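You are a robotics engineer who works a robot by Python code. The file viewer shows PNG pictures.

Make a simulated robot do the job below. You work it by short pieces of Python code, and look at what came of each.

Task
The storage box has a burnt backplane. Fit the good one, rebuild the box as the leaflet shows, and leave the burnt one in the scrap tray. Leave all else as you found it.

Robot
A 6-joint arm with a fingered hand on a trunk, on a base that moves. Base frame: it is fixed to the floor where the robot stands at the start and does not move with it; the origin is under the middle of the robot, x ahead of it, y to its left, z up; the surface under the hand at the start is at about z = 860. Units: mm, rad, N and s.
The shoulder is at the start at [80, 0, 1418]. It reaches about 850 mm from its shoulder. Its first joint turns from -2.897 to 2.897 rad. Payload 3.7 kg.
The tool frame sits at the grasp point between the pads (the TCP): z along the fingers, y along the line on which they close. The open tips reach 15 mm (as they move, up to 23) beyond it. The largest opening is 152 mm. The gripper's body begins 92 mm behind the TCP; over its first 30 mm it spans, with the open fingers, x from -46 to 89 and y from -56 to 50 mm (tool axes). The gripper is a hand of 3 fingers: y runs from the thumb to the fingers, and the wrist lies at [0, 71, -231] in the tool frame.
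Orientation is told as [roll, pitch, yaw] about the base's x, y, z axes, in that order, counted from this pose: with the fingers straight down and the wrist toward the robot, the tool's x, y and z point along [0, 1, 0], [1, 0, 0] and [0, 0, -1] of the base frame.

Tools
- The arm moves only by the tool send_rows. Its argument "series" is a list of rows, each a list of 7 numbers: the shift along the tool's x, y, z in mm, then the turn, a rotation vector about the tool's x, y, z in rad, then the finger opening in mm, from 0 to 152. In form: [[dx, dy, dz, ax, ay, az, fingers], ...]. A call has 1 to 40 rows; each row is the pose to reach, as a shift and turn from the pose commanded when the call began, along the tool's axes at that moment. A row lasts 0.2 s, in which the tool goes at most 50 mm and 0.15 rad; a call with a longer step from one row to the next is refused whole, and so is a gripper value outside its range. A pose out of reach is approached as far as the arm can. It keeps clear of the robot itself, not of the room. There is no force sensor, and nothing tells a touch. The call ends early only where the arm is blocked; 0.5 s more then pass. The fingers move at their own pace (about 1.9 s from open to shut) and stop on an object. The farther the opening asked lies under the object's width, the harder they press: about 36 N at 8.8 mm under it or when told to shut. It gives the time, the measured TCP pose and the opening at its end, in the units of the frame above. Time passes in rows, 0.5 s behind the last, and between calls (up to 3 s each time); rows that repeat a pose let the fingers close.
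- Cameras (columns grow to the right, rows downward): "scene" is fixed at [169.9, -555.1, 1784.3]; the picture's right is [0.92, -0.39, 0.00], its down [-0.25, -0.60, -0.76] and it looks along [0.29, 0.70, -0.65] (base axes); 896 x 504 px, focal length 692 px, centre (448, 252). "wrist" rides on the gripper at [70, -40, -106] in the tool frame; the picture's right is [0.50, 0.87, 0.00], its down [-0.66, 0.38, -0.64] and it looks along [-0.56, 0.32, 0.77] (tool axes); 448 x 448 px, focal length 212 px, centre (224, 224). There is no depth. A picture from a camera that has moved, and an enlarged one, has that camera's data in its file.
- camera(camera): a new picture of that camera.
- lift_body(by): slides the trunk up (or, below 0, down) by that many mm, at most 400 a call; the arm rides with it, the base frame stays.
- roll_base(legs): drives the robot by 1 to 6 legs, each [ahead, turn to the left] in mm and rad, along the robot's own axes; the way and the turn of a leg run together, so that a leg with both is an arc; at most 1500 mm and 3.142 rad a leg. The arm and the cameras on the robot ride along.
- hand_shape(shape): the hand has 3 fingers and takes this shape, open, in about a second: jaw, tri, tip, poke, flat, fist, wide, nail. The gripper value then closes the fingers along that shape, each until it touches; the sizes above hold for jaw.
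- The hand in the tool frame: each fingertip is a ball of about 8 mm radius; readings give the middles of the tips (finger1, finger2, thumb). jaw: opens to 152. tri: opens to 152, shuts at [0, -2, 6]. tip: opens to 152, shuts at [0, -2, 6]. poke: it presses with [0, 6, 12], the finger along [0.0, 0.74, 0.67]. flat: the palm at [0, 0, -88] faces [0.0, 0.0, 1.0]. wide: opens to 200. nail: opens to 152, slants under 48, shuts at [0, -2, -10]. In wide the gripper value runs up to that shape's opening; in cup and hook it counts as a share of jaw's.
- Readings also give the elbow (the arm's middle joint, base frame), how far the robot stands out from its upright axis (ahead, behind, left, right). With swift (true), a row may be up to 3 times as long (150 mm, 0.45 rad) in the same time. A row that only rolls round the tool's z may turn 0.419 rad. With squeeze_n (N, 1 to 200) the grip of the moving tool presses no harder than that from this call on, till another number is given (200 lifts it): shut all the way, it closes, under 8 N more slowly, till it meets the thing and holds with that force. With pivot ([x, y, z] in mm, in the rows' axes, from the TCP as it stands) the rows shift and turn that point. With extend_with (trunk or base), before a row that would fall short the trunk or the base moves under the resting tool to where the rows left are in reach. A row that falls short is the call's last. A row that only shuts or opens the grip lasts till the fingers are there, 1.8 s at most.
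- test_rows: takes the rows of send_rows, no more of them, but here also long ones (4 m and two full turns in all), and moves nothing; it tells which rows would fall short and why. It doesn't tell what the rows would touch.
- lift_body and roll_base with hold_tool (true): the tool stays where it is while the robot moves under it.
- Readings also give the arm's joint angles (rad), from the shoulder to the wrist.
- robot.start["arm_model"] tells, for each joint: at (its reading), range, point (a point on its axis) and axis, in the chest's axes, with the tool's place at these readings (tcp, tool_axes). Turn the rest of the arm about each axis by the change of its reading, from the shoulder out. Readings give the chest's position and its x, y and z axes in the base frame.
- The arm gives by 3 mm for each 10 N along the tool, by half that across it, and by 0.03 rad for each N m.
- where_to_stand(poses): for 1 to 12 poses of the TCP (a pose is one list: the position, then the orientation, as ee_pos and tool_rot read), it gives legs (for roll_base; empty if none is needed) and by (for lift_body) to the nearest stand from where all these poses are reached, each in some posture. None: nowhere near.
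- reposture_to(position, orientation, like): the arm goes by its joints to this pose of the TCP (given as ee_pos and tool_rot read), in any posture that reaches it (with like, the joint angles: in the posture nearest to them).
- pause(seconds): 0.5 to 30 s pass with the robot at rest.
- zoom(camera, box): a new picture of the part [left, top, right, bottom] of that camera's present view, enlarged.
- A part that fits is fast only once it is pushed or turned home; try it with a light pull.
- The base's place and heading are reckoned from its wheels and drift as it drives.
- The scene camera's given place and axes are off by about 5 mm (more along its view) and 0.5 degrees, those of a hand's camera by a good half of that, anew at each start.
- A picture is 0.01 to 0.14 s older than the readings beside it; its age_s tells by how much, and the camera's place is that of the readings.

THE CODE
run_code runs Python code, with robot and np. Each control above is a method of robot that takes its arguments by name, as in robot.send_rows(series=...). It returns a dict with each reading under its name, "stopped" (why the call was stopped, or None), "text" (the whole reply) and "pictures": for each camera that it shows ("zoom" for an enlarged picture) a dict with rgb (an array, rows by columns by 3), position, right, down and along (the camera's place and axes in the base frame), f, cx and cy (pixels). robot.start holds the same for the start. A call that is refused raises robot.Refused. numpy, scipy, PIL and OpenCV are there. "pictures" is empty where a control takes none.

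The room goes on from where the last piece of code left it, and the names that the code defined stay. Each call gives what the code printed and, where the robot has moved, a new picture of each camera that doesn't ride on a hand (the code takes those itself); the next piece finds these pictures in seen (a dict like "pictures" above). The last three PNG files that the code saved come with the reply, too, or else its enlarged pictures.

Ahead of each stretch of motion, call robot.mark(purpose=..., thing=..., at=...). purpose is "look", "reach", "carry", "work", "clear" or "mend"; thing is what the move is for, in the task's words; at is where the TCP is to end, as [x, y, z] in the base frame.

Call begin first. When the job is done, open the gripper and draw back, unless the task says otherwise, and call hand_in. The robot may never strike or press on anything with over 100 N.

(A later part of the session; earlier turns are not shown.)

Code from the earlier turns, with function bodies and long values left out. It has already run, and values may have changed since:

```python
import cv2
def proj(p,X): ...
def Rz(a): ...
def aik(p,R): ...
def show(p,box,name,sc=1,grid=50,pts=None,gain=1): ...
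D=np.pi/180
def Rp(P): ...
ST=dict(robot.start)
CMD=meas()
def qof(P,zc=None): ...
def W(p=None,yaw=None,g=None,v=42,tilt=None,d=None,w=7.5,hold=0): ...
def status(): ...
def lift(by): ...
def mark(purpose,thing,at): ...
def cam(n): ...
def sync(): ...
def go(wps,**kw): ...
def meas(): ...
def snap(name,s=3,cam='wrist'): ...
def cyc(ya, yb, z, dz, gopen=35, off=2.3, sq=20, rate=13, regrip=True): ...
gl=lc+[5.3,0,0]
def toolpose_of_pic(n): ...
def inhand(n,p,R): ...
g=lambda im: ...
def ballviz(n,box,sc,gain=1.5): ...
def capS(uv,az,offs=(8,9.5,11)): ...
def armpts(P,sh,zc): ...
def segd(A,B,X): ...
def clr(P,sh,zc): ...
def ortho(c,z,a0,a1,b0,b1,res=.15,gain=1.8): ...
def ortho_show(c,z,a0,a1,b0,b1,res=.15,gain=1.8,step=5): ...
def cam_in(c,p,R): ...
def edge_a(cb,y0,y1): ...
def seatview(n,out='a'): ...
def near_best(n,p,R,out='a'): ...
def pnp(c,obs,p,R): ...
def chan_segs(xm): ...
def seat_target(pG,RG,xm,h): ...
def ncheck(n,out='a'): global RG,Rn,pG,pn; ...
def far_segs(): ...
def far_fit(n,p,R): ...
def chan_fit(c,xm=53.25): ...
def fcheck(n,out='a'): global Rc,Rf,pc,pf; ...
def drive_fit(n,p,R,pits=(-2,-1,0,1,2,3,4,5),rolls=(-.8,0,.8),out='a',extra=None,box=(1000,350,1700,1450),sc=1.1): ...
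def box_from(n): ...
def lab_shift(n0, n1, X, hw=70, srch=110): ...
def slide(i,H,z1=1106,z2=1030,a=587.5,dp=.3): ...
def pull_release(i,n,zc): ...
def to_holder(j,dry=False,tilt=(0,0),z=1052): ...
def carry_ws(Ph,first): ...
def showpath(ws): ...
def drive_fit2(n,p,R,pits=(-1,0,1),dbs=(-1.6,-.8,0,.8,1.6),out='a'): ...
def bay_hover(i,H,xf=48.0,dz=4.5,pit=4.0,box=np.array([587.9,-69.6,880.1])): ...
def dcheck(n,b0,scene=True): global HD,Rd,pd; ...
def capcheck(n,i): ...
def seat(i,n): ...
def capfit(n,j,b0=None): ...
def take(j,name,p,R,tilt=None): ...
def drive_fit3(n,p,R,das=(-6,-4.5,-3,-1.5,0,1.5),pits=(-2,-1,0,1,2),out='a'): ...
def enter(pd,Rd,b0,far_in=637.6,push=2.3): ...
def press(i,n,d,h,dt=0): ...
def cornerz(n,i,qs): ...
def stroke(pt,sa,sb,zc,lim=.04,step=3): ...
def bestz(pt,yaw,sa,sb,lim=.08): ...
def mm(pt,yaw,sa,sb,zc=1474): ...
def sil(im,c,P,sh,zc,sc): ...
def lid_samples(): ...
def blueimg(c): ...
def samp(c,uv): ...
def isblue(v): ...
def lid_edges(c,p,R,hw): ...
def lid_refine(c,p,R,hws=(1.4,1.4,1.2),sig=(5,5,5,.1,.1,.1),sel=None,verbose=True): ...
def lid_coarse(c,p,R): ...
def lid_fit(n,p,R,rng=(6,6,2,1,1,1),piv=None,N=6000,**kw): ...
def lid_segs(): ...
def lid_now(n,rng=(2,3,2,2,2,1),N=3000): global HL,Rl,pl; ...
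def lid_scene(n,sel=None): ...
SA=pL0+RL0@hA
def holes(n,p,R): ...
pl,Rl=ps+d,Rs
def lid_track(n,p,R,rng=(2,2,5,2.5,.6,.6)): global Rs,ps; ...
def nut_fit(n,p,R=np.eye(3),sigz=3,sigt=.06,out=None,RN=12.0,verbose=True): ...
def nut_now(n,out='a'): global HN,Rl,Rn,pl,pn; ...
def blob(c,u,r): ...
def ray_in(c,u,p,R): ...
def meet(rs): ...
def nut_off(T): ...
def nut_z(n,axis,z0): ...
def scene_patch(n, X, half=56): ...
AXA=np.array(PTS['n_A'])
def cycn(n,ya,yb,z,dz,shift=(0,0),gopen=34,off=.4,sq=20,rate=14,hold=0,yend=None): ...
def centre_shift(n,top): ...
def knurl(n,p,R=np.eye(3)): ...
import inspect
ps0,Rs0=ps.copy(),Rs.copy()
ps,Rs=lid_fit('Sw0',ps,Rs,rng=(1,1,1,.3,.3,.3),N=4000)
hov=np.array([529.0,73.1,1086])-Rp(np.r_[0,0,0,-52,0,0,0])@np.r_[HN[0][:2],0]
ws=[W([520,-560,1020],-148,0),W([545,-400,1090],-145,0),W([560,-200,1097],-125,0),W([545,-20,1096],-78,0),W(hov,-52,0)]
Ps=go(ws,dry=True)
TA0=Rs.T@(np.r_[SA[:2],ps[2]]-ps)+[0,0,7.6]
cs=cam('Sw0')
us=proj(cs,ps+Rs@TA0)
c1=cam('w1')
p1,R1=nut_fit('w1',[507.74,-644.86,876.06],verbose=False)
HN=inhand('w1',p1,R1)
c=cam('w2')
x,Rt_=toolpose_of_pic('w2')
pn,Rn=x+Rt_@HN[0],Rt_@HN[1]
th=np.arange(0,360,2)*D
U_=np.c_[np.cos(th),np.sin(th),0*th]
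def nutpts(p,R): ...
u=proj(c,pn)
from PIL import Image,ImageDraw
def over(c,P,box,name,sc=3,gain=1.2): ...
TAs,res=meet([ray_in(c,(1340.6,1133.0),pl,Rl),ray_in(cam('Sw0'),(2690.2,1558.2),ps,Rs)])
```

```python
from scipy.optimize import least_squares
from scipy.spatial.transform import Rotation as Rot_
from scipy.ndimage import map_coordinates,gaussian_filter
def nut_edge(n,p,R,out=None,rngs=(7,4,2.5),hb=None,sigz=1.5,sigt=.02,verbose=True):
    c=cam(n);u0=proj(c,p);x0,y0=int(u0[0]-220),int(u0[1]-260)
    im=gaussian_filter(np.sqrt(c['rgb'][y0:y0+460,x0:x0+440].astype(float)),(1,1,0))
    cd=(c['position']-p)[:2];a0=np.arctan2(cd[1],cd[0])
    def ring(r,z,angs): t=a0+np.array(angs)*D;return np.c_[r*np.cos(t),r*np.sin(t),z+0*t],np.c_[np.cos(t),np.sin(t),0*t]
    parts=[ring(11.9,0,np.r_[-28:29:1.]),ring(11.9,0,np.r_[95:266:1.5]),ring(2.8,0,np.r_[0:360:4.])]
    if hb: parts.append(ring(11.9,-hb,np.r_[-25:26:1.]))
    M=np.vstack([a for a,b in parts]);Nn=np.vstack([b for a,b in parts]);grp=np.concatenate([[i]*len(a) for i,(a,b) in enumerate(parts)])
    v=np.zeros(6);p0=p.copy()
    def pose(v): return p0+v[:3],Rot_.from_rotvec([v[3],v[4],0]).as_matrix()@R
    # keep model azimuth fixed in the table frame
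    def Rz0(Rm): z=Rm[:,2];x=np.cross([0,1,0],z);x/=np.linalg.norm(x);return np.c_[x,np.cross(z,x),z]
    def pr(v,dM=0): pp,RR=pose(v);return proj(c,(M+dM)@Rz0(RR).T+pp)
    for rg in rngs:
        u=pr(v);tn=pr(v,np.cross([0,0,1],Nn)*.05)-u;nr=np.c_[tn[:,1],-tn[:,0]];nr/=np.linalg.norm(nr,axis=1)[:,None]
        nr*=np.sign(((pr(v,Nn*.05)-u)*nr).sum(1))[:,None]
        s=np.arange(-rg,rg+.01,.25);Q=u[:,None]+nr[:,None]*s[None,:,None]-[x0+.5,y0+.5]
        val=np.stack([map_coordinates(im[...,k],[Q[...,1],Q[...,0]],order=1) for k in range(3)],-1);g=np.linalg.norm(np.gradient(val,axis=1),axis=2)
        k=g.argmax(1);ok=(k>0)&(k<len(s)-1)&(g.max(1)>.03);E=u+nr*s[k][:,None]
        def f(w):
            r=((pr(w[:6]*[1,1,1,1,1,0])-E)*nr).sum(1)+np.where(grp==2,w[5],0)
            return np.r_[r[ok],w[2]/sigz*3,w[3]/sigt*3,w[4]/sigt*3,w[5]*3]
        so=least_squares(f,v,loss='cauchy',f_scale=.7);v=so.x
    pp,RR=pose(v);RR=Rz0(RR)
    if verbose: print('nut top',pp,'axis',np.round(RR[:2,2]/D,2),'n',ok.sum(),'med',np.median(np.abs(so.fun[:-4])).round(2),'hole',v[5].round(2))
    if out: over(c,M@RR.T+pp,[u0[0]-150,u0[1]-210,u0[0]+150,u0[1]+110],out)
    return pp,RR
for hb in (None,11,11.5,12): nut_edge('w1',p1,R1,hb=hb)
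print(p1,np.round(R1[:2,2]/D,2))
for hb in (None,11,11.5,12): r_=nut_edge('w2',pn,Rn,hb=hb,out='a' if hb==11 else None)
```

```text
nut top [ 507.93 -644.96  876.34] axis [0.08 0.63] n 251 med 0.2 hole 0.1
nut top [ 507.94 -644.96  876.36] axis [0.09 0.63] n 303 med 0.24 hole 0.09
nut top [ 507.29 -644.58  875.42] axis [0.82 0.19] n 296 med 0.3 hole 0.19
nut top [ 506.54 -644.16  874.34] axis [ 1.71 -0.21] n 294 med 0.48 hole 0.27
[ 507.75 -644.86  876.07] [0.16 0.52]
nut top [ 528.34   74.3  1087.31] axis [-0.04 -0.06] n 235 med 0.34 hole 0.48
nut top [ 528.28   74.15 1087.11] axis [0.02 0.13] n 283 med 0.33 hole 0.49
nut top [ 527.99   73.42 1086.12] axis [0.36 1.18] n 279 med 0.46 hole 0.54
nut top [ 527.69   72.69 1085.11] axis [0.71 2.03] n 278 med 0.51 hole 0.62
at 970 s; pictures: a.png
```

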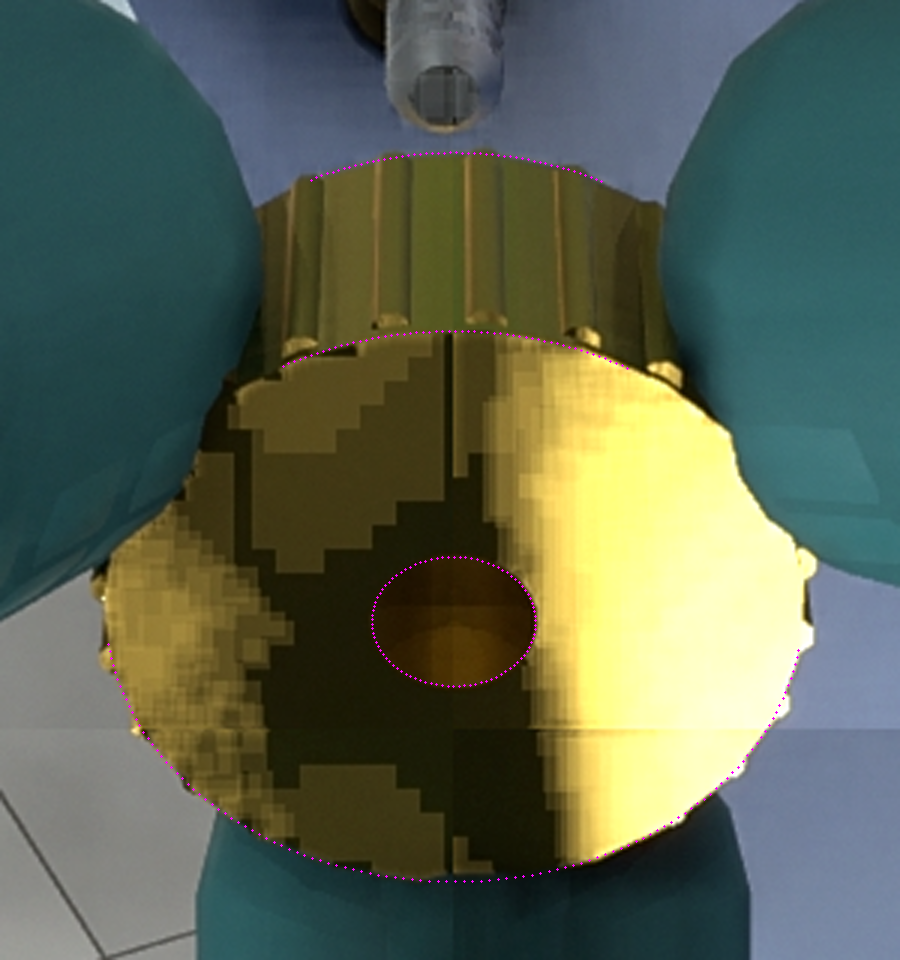

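```python
pn,Rn=nut_edge('w2',pn,Rn,hb=11);HN=inhand('w2',pn,Rn);print(HN[0]);d=nut_off(TAs)
def nut_now2(n,out='a',lid=True):
    global pn,Rn,HN,pl,Rl
    snap(n,6);x,Rt_=toolpose_of_pic(n);pn,Rn=nut_edge(n,x+Rt_@HN[0],np.eye(3),hb=11,out=out);HN=inhand(n,pn,Rn);print('in hand',HN[0],'tcp',x)
    if lid: pl,Rl=lid_fit(n,ps,Rs,rng=(3,3,2,.4,.4,.5),N=1500)
go([W(CMD[:3]-d*[.8,.8,1]+[0,0,1.7],-45,0,v=9)],sq=20)
nut_now2('w3');d=nut_off(TAs)
```

```text
nut top [ 528.28   74.15 1087.11] axis [0.02 0.13] n 283 med 0.33 hole 0.49
[-0.23 -0.35 -1.56]
nut bottom - tip [ 0.79  0.53 21.49] nut top over lid 44.24
Traceback (most recent call last):
  File "code18", line 63, in go
    Ps=plan(wps,smooth=smooth);m,j=check(Ps)
                                   ~~~~~^^^^
  File "code18", line 53, in check
    r=[qof(P,zc) for P in Ps];ms=np.array([m for q,m in r]);i=int(ms.argmin())
       ~~~^^^^^^
  File "code18", line 31, in qof
    return aik(Rc.T@(P[:3]-c),Rc.T@Rp(P))
  File "code10", line 22, in aik
    q[5]=-np.arccos(np.clip(j7@U[4],-1,1))
                            ~~^~~~~
ValueError: matmul: Input operand 0 does not have enough dimensions (has 0, gufunc core with signature (n?,k),(k,m?)->(n?,m?) requires 1)
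at 970 s; pictures: none, as the robot has not moved
```

```python
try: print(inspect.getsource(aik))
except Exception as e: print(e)
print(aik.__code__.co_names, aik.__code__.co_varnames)
for n in aik.__code__.co_names:
    if n in globals(): print(n,type(globals()[n]),np.shape(globals()[n]) if not callable(globals()[n]) else '', globals()[n] if np.size(globals()[n])<25 and not callable(globals()[n]) else '')
```

```text
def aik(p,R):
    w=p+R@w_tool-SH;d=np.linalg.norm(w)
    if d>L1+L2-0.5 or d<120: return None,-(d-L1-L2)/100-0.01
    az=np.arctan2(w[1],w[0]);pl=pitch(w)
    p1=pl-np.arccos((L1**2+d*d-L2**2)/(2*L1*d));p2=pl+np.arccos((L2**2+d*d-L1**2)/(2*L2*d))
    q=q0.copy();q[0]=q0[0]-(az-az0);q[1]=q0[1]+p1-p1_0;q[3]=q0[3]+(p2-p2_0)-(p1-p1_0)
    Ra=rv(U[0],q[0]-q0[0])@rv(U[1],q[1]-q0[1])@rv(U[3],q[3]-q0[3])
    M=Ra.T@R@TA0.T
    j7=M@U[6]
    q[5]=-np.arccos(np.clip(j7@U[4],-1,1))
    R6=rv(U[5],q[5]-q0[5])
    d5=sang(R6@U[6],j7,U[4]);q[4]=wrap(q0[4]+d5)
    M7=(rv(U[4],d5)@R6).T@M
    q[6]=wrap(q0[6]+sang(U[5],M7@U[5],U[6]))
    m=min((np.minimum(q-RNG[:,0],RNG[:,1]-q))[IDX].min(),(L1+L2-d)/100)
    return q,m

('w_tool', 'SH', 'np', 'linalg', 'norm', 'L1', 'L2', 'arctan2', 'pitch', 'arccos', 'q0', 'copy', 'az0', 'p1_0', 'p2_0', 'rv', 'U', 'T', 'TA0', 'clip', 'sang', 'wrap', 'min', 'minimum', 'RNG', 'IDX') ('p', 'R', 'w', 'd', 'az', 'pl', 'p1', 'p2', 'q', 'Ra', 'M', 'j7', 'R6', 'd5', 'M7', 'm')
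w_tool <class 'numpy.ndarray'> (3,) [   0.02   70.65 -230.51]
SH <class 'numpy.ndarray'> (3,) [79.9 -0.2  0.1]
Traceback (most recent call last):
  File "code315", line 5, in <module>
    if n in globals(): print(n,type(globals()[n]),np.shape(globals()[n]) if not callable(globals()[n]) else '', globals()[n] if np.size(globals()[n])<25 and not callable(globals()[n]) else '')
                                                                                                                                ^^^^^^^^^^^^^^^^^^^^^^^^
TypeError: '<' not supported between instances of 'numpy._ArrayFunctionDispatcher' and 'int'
at 970 s; pictures: none, as the robot has not moved
```

```python
TA0=np.array(robot.start['arm_model']['tool_axes']).T
print(qof(meas()),ST['joint angles'])
import types,dis
mine={'TA_','TAs','NA','p_','R_','c1','p1','R1','hb','res','U_','th','hov','ws','Ps','cs','us','r_','HN1','over','ps0','Rs0','tgt','g_','ok','a','b','z','x','u','d','c','q','m','f','n'}
for k,v in list(globals().items()):
    if isinstance(v,types.FunctionType) and v.__globals__ is globals():
        def gl(co):
            s={i.argval for i in dis.get_instructions(co) if i.opname=='LOAD_GLOBAL'}
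            for cc in co.co_consts:
                if isinstance(cc,types.CodeType): s|=gl(cc)
            return s
        s=gl(v.__code__)&mine
        if s: print(k,s)
```

```text
(array([-1.18,  0.73,  0.  ,  1.25,  0.76, -1.93,  1.78]), np.float64(0.07440731575866)) [-1.182, 0.731, 0.0, 1.246, 0.759, -1.932, 1.78]
fit {'c'}
nutpts {'U_'}
nut_edge {'over'}
at 970 s; pictures: none, as the robot has not moved
```

```python
d=nut_off(TAs)
go([W(CMD[:3]-d*[.8,.8,1]+[0,0,1.7],-45,0,v=9)],sq=20)
nut_now2('w3');d=nut_off(TAs)
```

```text
nut bottom - tip [ 0.79  0.53 21.49] nut top over lid 44.24
rows 4 min margin 0.06 at row 3 [ 528.96   72.86 1066.21  -45.  ] q [-1.18, 0.75, 0.0, 1.14, 0.74, -1.95, 1.62] max dq 0.06
t 971.6 stop None meas [ 528.41   73.32 1065.28  -44.81   -0.08    0.3    23.  ] err [-0.55  0.46 -0.93  0.19 -0.05  0.29] trunk 1475.2 q [-1.185, 0.747, 0.0, 1.136, 0.744, -1.946, 1.623] tips [[13.7, 8.6, 5.0], [-15.5, 9.3, 5.5], [-0.4, -18.4, 4.0]]
nut top [ 528.1    73.25 1067.08] axis [-0.14 -0.29] n 281 med 0.3 hole 0.7
in hand [-0.17 -0.47 -1.8 ] tcp [ 528.55   73.04 1065.28]
lid [ 587.38  -87.96 1043.1 ] rot [-0.05  0.18  0.2 ] n [122, 69, 91] med [0.07, 0.24, 0.22] A [ 526.95   73.73 1043.13] B [ 647.8  -249.65 1043.07]
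nut bottom - tip [0.46 0.14 1.21] nut top over lid 23.96
at 972 s; pictures: scene, a.png
```

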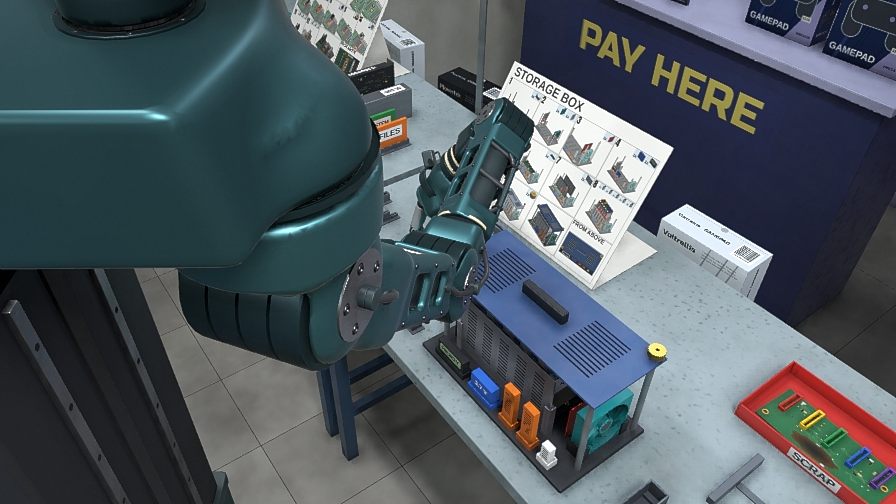

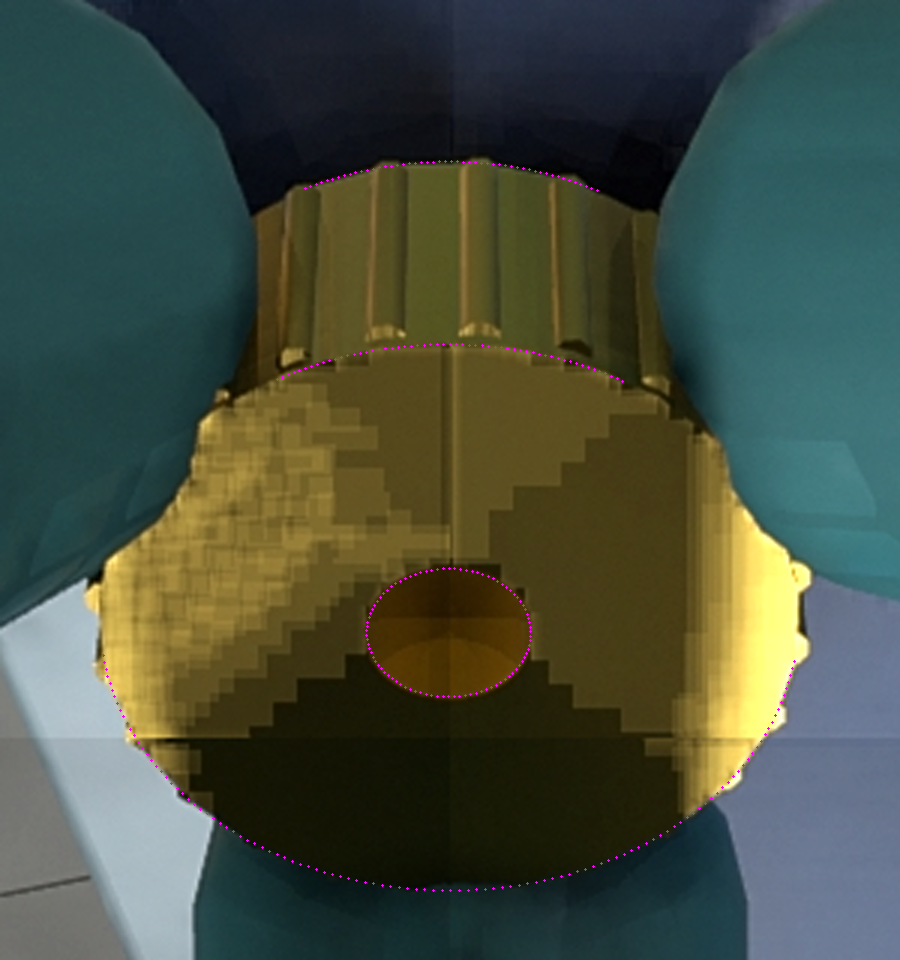

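```python
go([W(CMD[:3]-d*[.9,.9,0]+[0,0,-.3],-45,0,v=3),W(CMD[:3]-d*[.9,.9,0]+[0,0,-5.1],-45,0,v=3)],sq=20)
nut_now2('w4');d=nut_off(TAs)
```

```text
rows 4 min margin 0.06 at row 0 [ 528.73   72.79 1065.62  -45.  ] q [-1.18, 0.74, 0.0, 1.14, 0.74, -1.95, 1.62] max dq 0.00
t 972.9 stop None meas [ 528.26   72.2  1060.89  -44.88   -0.07    0.2    23.  ] err [-0.29 -0.53 -0.22  0.12 -0.04  0.18] trunk 1474.9 q [-1.183, 0.744, 0.0, 1.126, 0.74, -1.936, 1.611] tips [[13.7, 8.6, 5.0], [-15.5, 9.3, 5.5], [-0.4, -18.4, 4.0]]
nut top [ 527.97   72.52 1062.66] axis [-0.19 -0.12] n 283 med 0.34 hole 0.68
in hand [-0.09 -0.61 -1.81] tcp [ 528.46   72.15 1060.85]
lid [ 587.21  -88.45 1043.27] rot [-0.    0.18  0.17] n [120, 70, 87] med [0.08, 0.22, 0.21] A [ 526.9    73.28 1043.45] B [ 647.53 -250.17 1043.08]
nut bottom - tip [ 0.4  -0.17 -3.53] nut top over lid 19.22
at 973 s; pictures: scene, a.png
```

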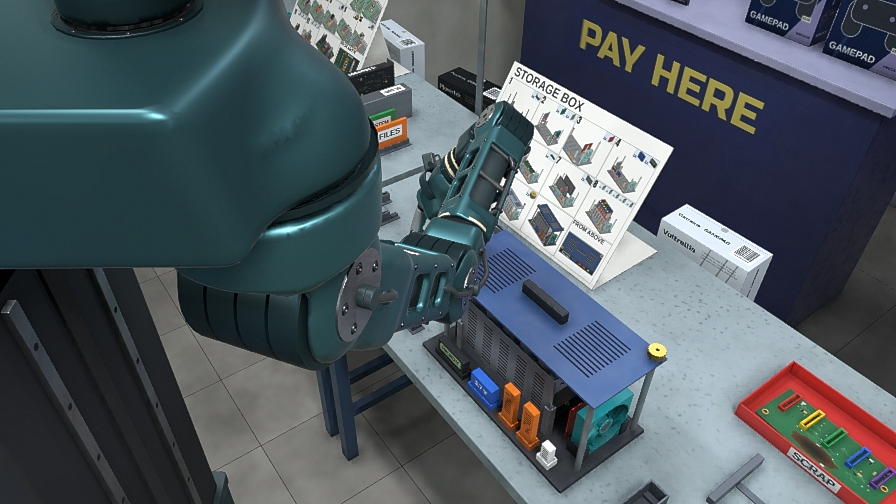

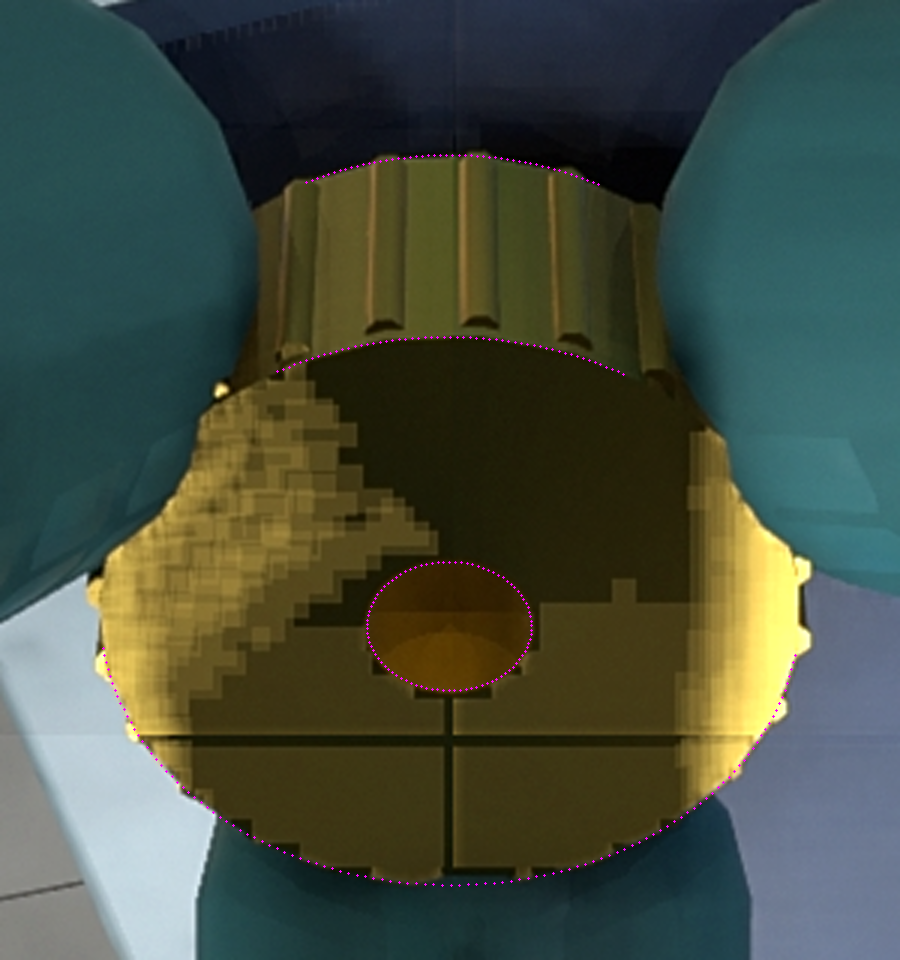

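```python
for y in (-40,-42,-45,-80,-100,-120,-124,-127,-129): q,m=qof(np.r_[CMD[:2],1059.2,y,0,0,0]);print(y,np.round(q,2),round(m,3))
assert qof(np.r_[CMD[:2],1059.2,-127,0,0,0])[1]>.03
mark('work','second thumb nut',[*CMD[:2],1059])
cyc(None,-127,CMD[2],-2.2,off=.4,sq=20,rate=13,regrip=False);status()
nut_now2('w5');d=nut_off(TAs)
```

```text
-40 [-1.19  0.76  0.    1.08  0.73 -1.97  1.53] 0.04
-42 [-1.19  0.76  0.    1.1   0.73 -1.95  1.56] 0.055
-45 [-1.18  0.74  0.    1.12  0.74 -1.93  1.61] 0.078
-80 [-1.19  0.6   0.    1.4   0.63 -1.65  2.15] 0.353
-100 [-1.22  0.54  0.    1.51  0.47 -1.52  2.46] 0.49
-120 [-1.27  0.5   0.    1.58  0.25 -1.42  2.8 ] 0.2
-124 [-1.28  0.5   0.    1.58  0.2  -1.41  2.87] 0.13
-127 [-1.29  0.5   0.    1.59  0.16 -1.4   2.92] 0.077
-129 [-1.29  0.49  0.    1.59  0.13 -1.4   2.96] 0.042
t 975.1 stop None meas [ 526.62   72.77 1059.52 -127.05   -0.05   -0.21   23.1 ] err [-1.4   0.08  0.61 -0.05 -0.03 -0.23] trunk 1474.9 q [-1.292, 0.49, 0.0, 1.599, 0.154, -1.405, 2.929] tips [[13.7, 8.6, 5.0], [-15.5, 9.3, 5.5], [-0.4, -18.4, 4.0]]
nut top [ 526.71   73.21 1061.19] axis [0.17 0.04] n 300 med 0.25 hole 0.22
in hand [-0.22 -0.33 -1.77] tcp [ 526.7    72.82 1059.42]
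lid [ 586.15  -87.85 1042.91] rot [0.13 0.08 0.21] n [97, 58, 18] med [0.44, 0.11, 0.36] A [ 525.72   73.83 1043.35] B [ 646.58 -249.53 1042.46]
nut bottom - tip [ 0.24 -0.06 -4.91] nut top over lid 17.84
at 975 s; pictures: scene, a.png
```

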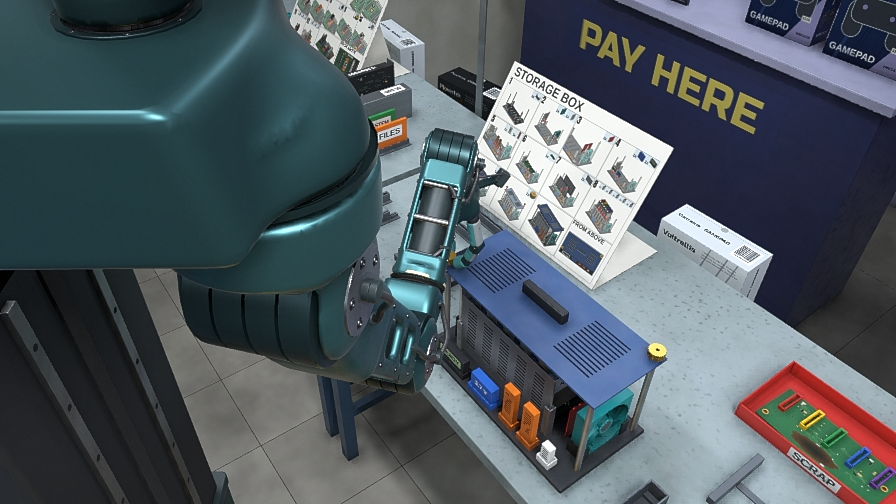

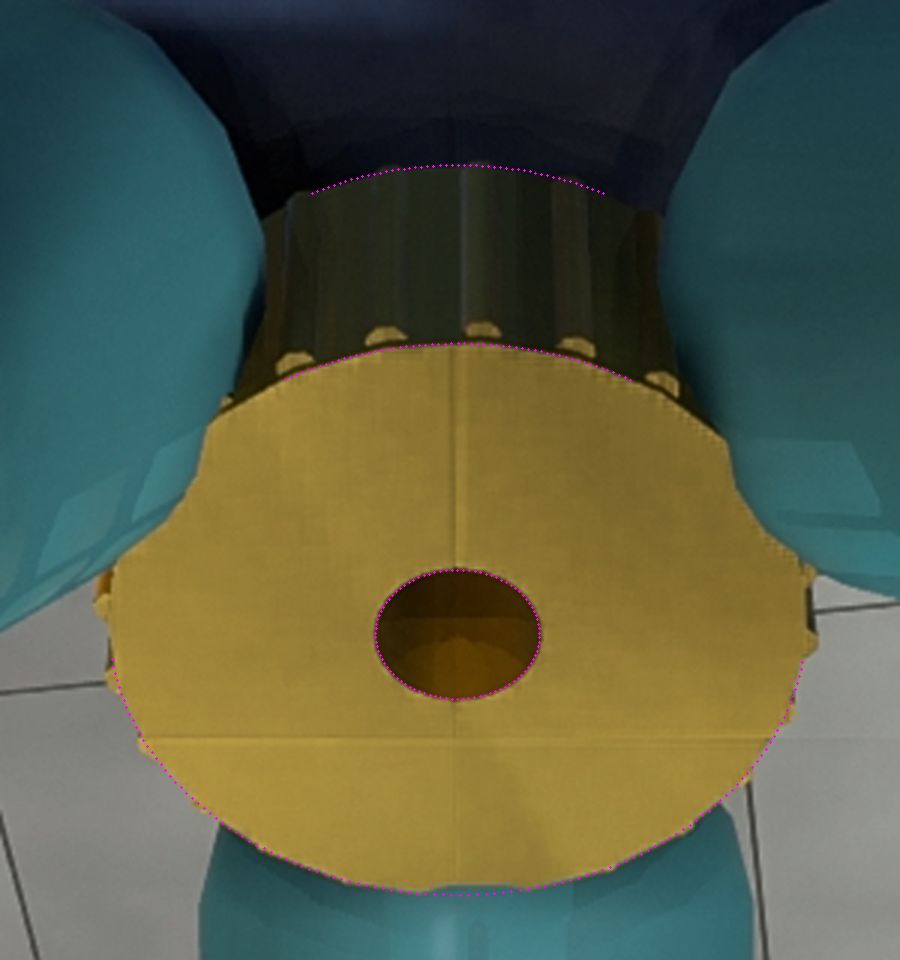

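```python
cycn(2,-42,-127,1059.6,-.5,shift=(-.6,-.1));status()
nut_now2('w6');d=nut_off(TAs)
```

```text
t 984.8 stop None meas [ 527.44   72.68 1059.69 -127.02    0.07   -0.35   18.6 ] err [ 0.02  0.09  0.59 -0.02  0.1  -0.37] trunk 1474.9 q [-1.29, 0.489, 0.0, 1.602, 0.155, -1.403, 2.927] tips [[15.0, 7.3, 6.3], [-15.5, 9.3, 5.5], [-0.4, -17.8, 5.1]]
nut top [ 527.49   72.96 1061.13] axis [ 0.12 -0.04] n 299 med 0.25 hole 0.19
in hand [-0.03 -0.23 -1.61] tcp [ 527.39   72.76 1059.52]
lid [ 586.88  -88.11 1043.35] rot [ 0.1  -0.01  0.19] n [97, 57, 19] med [0.46, 0.12, 0.31] A [ 526.49   73.59 1043.63] B [ 647.26 -249.81 1043.07]
nut bottom - tip [ 0.27 -0.06 -5.24] nut top over lid 17.50
at 985 s; pictures: scene, a.png
```

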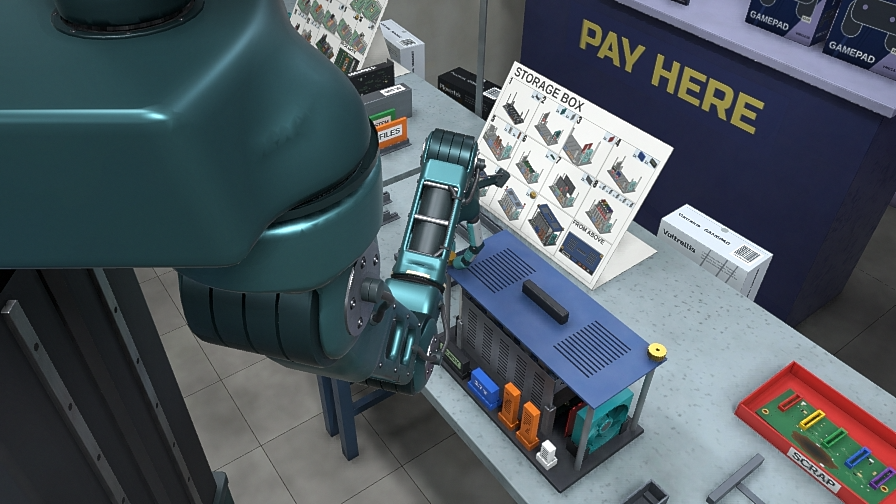

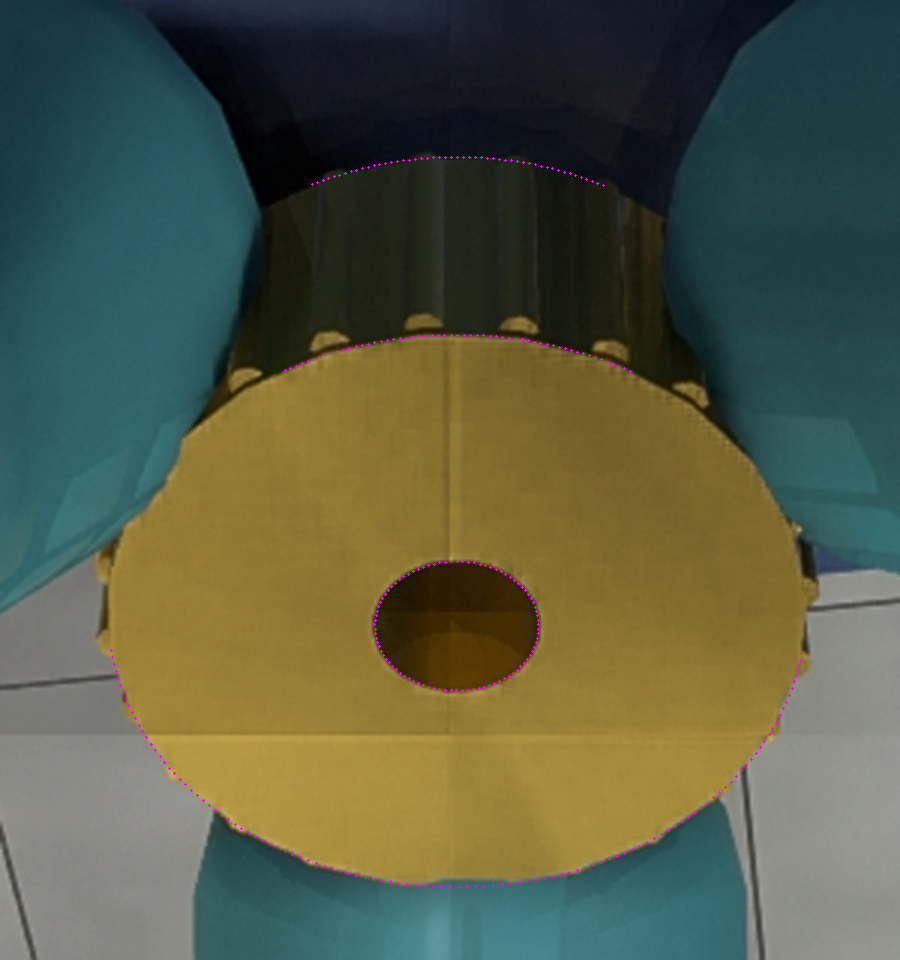

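```python
TOT=82+170
for k in range(3):
    cycn(2,-42,-127,1059.6,-.5);TOT+=170;status()
    nut_now2('w7_%d'%k);d=nut_off(TAs)
    if np.hypot(*HN[0][:2])>1.8: break
print(TOT)
```

```text
t 994.8 stop None meas [ 526.38   72.93 1059.5  -127.1     0.12    0.22   21.8 ] err [-1.04  0.34  0.4  -0.1   0.15  0.2 ] trunk 1476.1 q [-1.288, 0.492, 0.0, 1.592, 0.161, -1.405, 2.93] tips [[15.4, 9.0, 5.0], [-15.5, 9.3, 5.5], [0.0, -18.2, 4.9]]
nut top [ 526.89   72.96 1060.84] axis [0.11 0.11] n 300 med 0.24 hole 0.23
in hand [ 0.11 -0.31 -1.4 ] tcp [ 526.61   72.79 1059.44]
lid [ 586.06  -88.21 1043.57] rot [ 0.07 -0.01  0.11] n [96, 57, 13] med [0.49, 0.1, 0.35] A [ 525.91   73.58 1043.76] B [ 646.21 -250.   1043.38]
nut bottom - tip [ 0.25 -0.08 -5.67] nut top over lid 17.08
t 1004.5 stop None meas [ 527.4    72.03 1058.47 -127.25    0.09    0.21   19.  ] err [-0.02 -0.57 -0.63 -0.25  0.12  0.19] trunk 1475.5 q [-1.288, 0.49, 0.0, 1.595, 0.159, -1.405, 2.932] tips [[14.8, 9.4, 6.0], [-15.1, 9.6, 6.5], [-1.0, -18.0, 6.0]]
nut top [ 527.5    72.12 1059.88] axis [0.17 0.04] n 304 med 0.25 hole 0.3
in hand [ 0.12  0.02 -1.17] tcp [ 527.41   72.2  1058.72]
lid [ 586.96  -88.98 1043.05] rot [0.05 0.04 0.19] n [96, 57, 14] med [0.46, 0.1, 0.39] A [ 526.57   72.72 1043.23] B [ 647.35 -250.68 1042.88]
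nut bottom - tip [ 0.18 -0.05 -6.1 ] nut top over lid 16.65
t 1015.0 stop None meas [ 528.71   72.11 1058.78 -127.04    0.08   -0.08   22.4 ] err [ 1.29 -0.48 -0.32 -0.04  0.11 -0.1 ] trunk 1475.5 q [-1.288, 0.49, 0.0, 1.597, 0.159, -1.403, 2.927] tips [[13.7, 7.4, 4.6], [-15.3, 9.2, 5.0], [-0.9, -17.6, 4.9]]
nut top [ 527.75   72.66 1059.82] axis [ 0.12 -0.06] n 297 med 0.27 hole 0.23
in hand [-0.78 -0.14 -0.83] tcp [ 528.29   72.08 1058.98]
lid [ 586.76  -88.52 1042.78] rot [0.22 0.07 0.06] n [97, 59, 14] med [0.43, 0.12, 0.42] A [ 526.74   73.32 1043.46] B [ 646.77 -250.36 1042.09]
nut bottom - tip [ 0.27 -0.06 -6.39] nut top over lid 16.36
762
at 1015 s; pictures: scene, a.png
```

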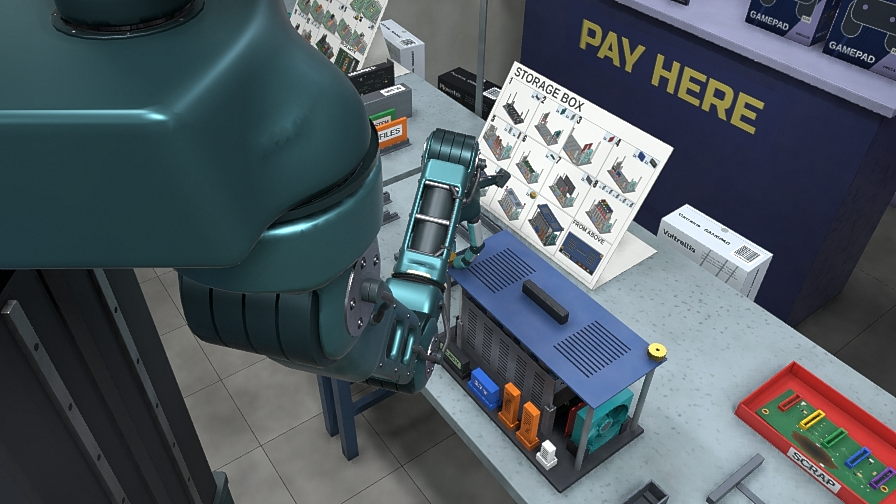

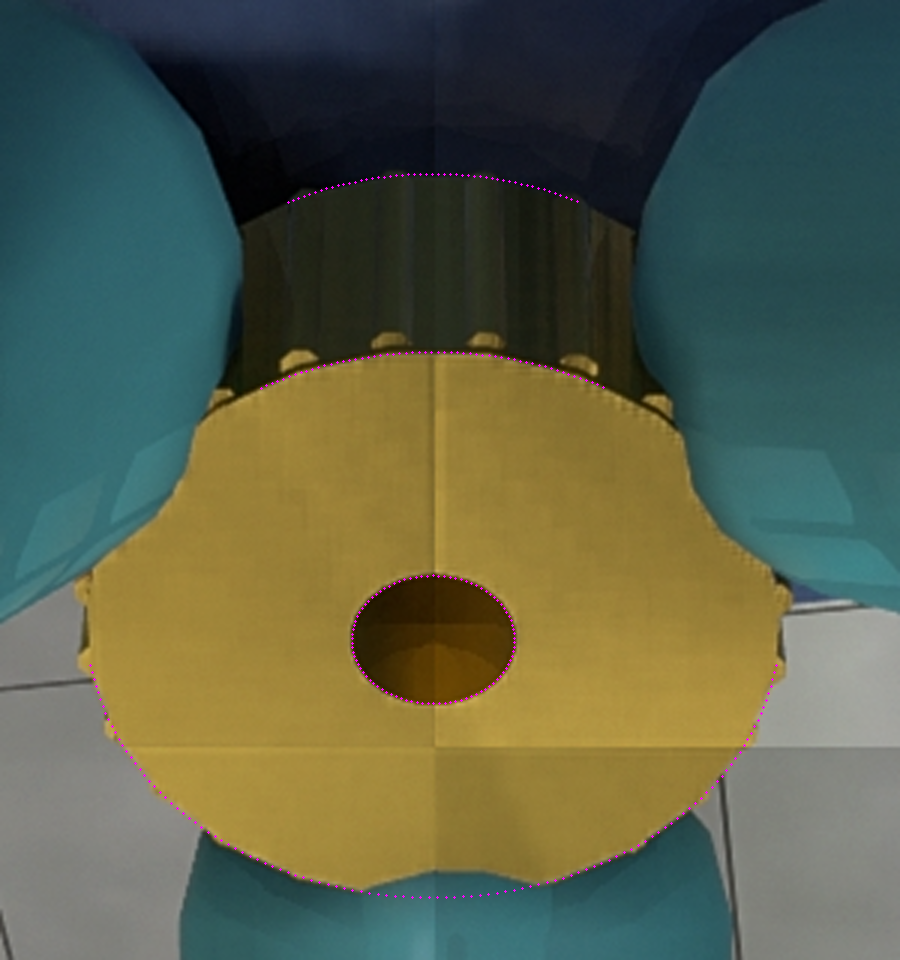

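```python
for k in range(3):
    cycn(2,-42,-127,1059.6,-.5);TOT+=170;status()
    nut_now2('w8_%d'%k);d=nut_off(TAs)
    if np.hypot(*HN[0][:2])>1.8: break
print(TOT)
snap('Sw8',6,'scene');cs=cam('Sw8');us=proj(cs,np.r_[AXA[:2],1058]);show(cs,[us[0]-150,us[1]-120,us[0]+200,us[1]+160],'b',sc=2.6,grid=50,pts=[us])
```

```text
t 1025.0 stop None meas [ 525.13   73.1  1058.23 -127.33    0.05   -0.08   20.6 ] err [-2.3   0.51 -0.87 -0.33  0.08 -0.1 ] trunk 1476.0 q [-1.293, 0.485, 0.0, 1.602, 0.152, -1.403, 2.936] tips [[15.4, 8.6, 4.1], [-14.7, 8.2, 5.4], [-0.8, -18.9, 7.0]]
nut top [ 524.63   73.41 1059.25] axis [-2.99 -7.86] n 88 med 0.57 hole -1.65
in hand [-0.66 -0.   -1.  ] tcp [ 525.15   73.01 1058.25]
lid [ 586.43  -88.25 1042.94] rot [ 0.08 -0.    0.15] n [94, 57, 18] med [0.47, 0.12, 0.27] A [ 526.14   73.49 1043.17] B [ 646.71 -249.99 1042.7 ]
nut bottom - tip [-1.43  2.55 -6.5 ] nut top over lid 16.08
t 1035.1 stop None meas [ 527.15   73.76 1059.98 -127.2     0.22    0.21   19.3 ] err [-0.27  1.17  0.88 -0.2   0.25  0.2 ] trunk 1476.0 q [-1.288, 0.494, 0.0, 1.593, 0.161, -1.405, 2.932] tips [[15.4, 8.6, 4.1], [-15.5, 8.7, 5.7], [-0.1, -16.8, 6.8]]
nut top [ 525.     73.88 1058.69] axis [-1.75 -0.29] n 81 med 0.78 hole -0.34
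in hand [-2.13  1.12  1.25] tcp [ 527.37   73.48 1059.92]
lid [ 587.06  -88.07 1043.6 ] rot [ 0.1  -0.01  0.22] n [96, 57, 13] med [0.46, 0.1, 0.37] A [ 526.59   73.6  1043.88] B [ 647.53 -249.74 1043.32]
nut bottom - tip [-1.84  0.92 -7.93] nut top over lid 14.81
1102
at 1035 s; pictures: scene, a.png, b.png
```

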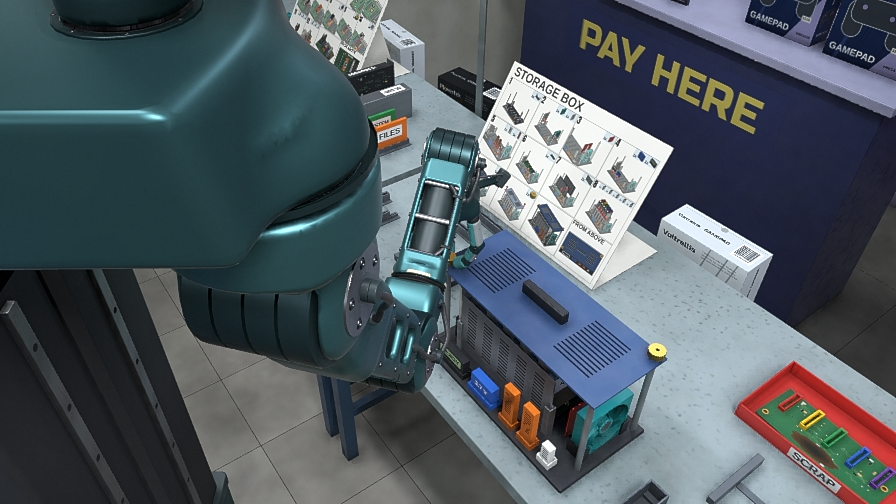

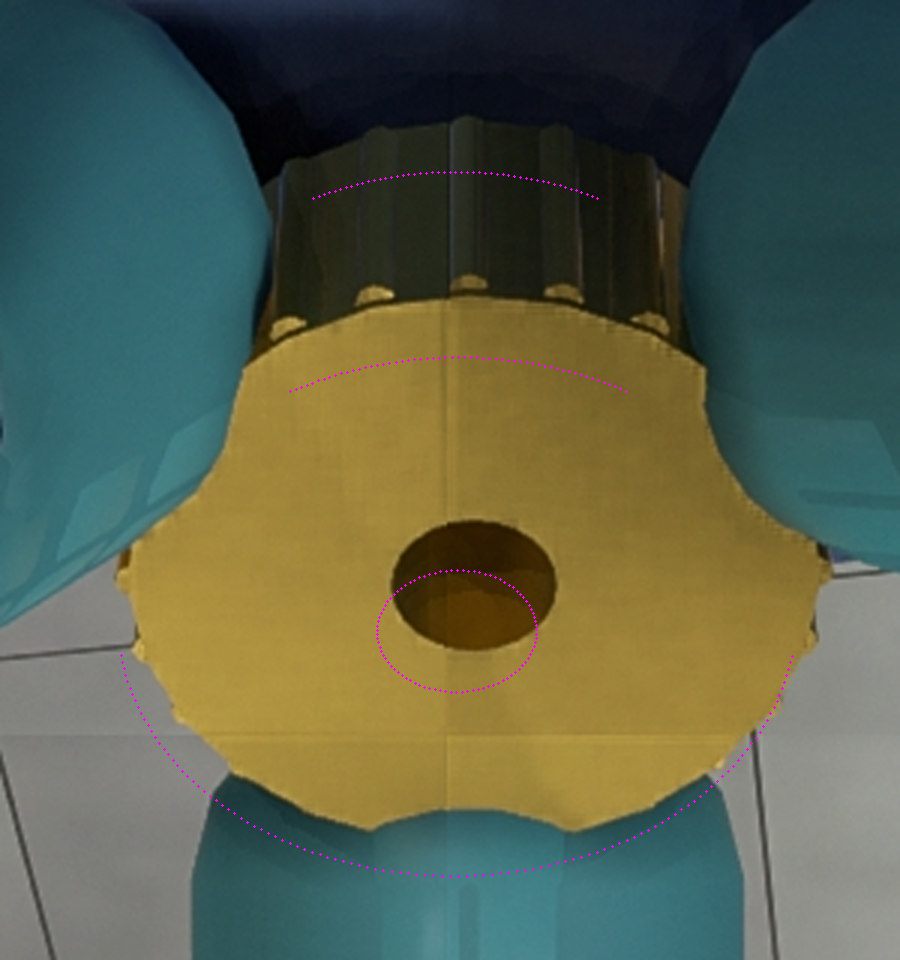

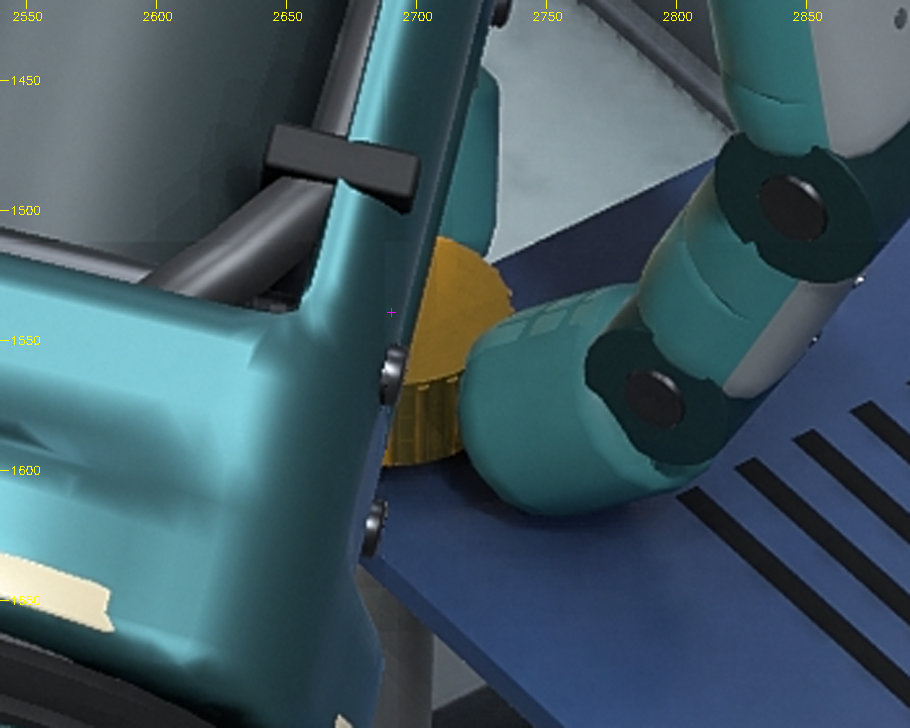

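```python
def nut_meas(n,out=None,take=True):
    global pn,Rn,HN,pl,Rl
    if take: snap(n,6)
    x,Rt_=toolpose_of_pic(n);pl,Rl=lid_fit(n,ps,Rs,rng=(3,3,2,.4,.4,.5),N=1500)
    g0=pl+Rl@np.r_[TAs[:2]+[.24,-.06],15.7]
    pa,Ra_=nut_fit(n,g0,np.eye(3),verbose=False)
    pn,Rn=nut_edge(n,pa,np.eye(3),hb=11,out=out);HN=inhand(n,pn,Rn);print('in hand',HN[0],'tcp',x)
    # height along the known stud axis (steadier than the free depth)
    c=cam(n);o=c['position'];dd=(pn-o)/np.linalg.norm(pn-o);o_,d_=Rl.T@(o-pl),Rl.T@dd;A_=TAs[:2]+[.24,-.06]
    t=((A_-o_[:2])@d_[:2])/(d_[:2]@d_[:2]);print('over lid: free %.2f, on axis %.2f'%((pn-pl)@Rl[:,2],(o_+t*d_)[2]))
for n_ in ['w5','w6','w7_0','w7_1','w7_2','w8_0']: nut_meas(n_,take=False)
nut_meas('w8_1',out='a',take=False)
```

```text
lid [ 586.15  -87.85 1042.91] rot [0.13 0.08 0.21] n [97, 58, 18] med [0.44, 0.11, 0.36] A [ 525.72   73.83 1043.35] B [ 646.58 -249.53 1042.46]
nut top [ 526.7    73.21 1061.16] axis [0.16 0.01] n 303 med 0.24 hole 0.22
in hand [-0.23 -0.32 -1.75] tcp [ 526.7    72.82 1059.42]
over lid: free 17.82, on axis 17.80
lid [ 586.88  -88.11 1043.35] rot [ 0.1  -0.01  0.19] n [97, 57, 19] med [0.46, 0.12, 0.31] A [ 526.49   73.59 1043.63] B [ 647.26 -249.81 1043.07]
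nut top [ 527.47   72.96 1061.1 ] axis [ 0.14 -0.  ] n 299 med 0.25 hole 0.21
in hand [-0.05 -0.22 -1.58] tcp [ 527.39   72.76 1059.52]
over lid: free 17.48, on axis 17.43
lid [ 586.06  -88.21 1043.57] rot [ 0.07 -0.01  0.11] n [96, 57, 13] med [0.49, 0.1, 0.35] A [ 525.91   73.58 1043.76] B [ 646.21 -250.   1043.38]
nut top [ 526.88   72.97 1060.82] axis [0.12 0.1 ] n 300 med 0.25 hole 0.24
in hand [ 0.11 -0.3  -1.38] tcp [ 526.61   72.79 1059.44]
over lid: free 17.07, on axis 17.03
lid [ 586.96  -88.98 1043.05] rot [0.05 0.04 0.19] n [96, 57, 14] med [0.46, 0.1, 0.39] A [ 526.57   72.72 1043.23] B [ 647.35 -250.68 1042.88]
nut top [ 527.5    72.11 1059.89] axis [0.18 0.04] n 305 med 0.24 hole 0.29
in hand [ 0.12  0.01 -1.18] tcp [ 527.41   72.2  1058.72]
over lid: free 16.66, on axis 16.69
lid [ 586.76  -88.52 1042.78] rot [0.22 0.07 0.06] n [97, 59, 14] med [0.43, 0.12, 0.42] A [ 526.74   73.32 1043.46] B [ 646.77 -250.36 1042.09]
nut top [ 527.73   72.66 1059.79] axis [ 0.12 -0.04] n 295 med 0.27 hole 0.2
in hand [-0.79 -0.13 -0.81] tcp [ 528.29   72.08 1058.98]
over lid: free 16.33, on axis 16.30
lid [ 586.43  -88.25 1042.94] rot [ 0.08 -0.    0.15] n [94, 57, 18] med [0.47, 0.12, 0.27] A [ 526.14   73.49 1043.17] B [ 646.71 -249.99 1042.7 ]
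nut top [ 527.06   72.89 1059.05] axis [ 0.16 -0.05] n 297 med 0.25 hole 0.29
in hand [ 1.59 -1.06 -0.8 ] tcp [ 525.15   73.01 1058.25]
over lid: free 15.88, on axis 15.92
lid [ 587.06  -88.07 1043.6 ] rot [ 0.1  -0.01  0.22] n [96, 57, 13] med [0.46, 0.1, 0.37] A [ 526.59   73.6  1043.88] B [ 647.53 -249.74 1043.32]
nut top [ 527.52   72.98 1059.42] axis [ 0.16 -0.05] n 299 med 0.24 hole 0.24
in hand [0.42 0.31 0.5 ] tcp [ 527.37   73.48 1059.92]
over lid: free 15.54, on axis 15.57
at 1035 s; pictures: a.png
```

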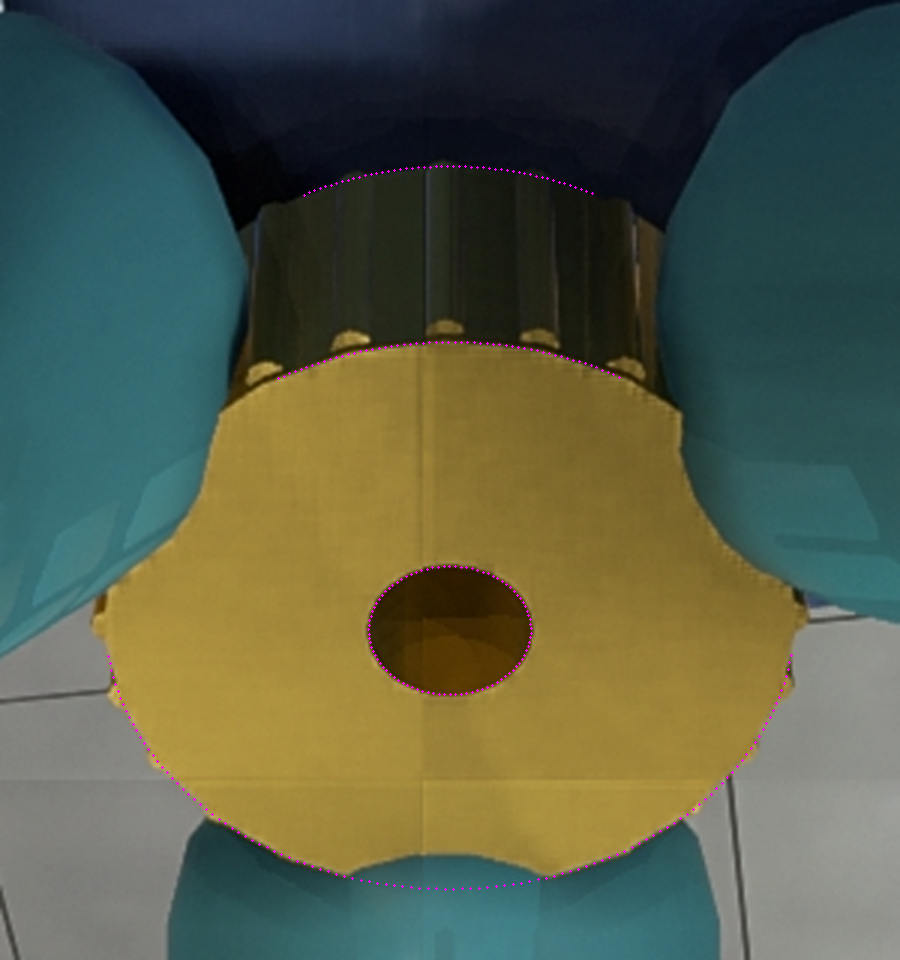

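```python
for k in range(2):
    cycn(2,-42,-127,1059.3,-.4,sq=20 if k==0 else 25);TOT+=170;status()
    nut_meas('w9_%d'%k,out='a')
    if np.hypot(*HN[0][:2])>2.5: break
print(TOT)
```

```text
t 1044.8 stop None meas [ 525.74   72.61 1058.08 -127.1     0.09    0.17   21.6 ] err [-1.68  0.02 -0.82 -0.1   0.12  0.15] trunk 1476.0 q [-1.29, 0.489, 0.0, 1.597, 0.159, -1.405, 2.932] tips [[15.4, 8.6, 4.1], [-14.3, 8.3, 5.2], [0.7, -18.4, 6.1]]
lid [ 586.76  -88.13 1043.43] rot [ 0.12 -0.02  0.21] n [95, 56, 18] med [0.43, 0.1, 0.51] A [ 526.31   73.54 1043.75] B [ 647.21 -249.81 1043.1 ]
nut top [ 527.25   72.91 1058.94] axis [ 0.09 -0.01] n 301 med 0.25 hole 0.27
in hand [ 1.1  -1.01 -0.59] tcp [ 525.76   72.77 1058.36]
over lid: free 15.19, on axis 15.20
t 1054.9 stop None meas [ 527.34   73.21 1057.27 -127.03    0.14    0.24   19.4 ] err [-0.08  0.61 -1.63 -0.03  0.17  0.22] trunk 1474.2 q [-1.288, 0.489, 0.0, 1.597, 0.162, -1.405, 2.929] tips [[13.9, 8.2, 6.0], [-14.6, 8.3, 5.7], [-0.5, -18.2, 7.0]]
lid [ 587.02  -87.92 1042.5 ] rot [ 0.1  -0.03  0.25] n [96, 56, 18] med [0.48, 0.1, 0.29] A [ 526.45   73.72 1042.75] B [ 647.58 -249.55 1042.25]
nut top [ 527.33   73.08 1057.66] axis [0.13 0.04] n 294 med 0.25 hole 0.26
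in hand [-0.12 -0.23 -0.13] tcp [ 527.29   72.83 1057.53]
over lid: free 14.91, on axis 14.98
1442
at 1055 s; pictures: scene, a.png
```

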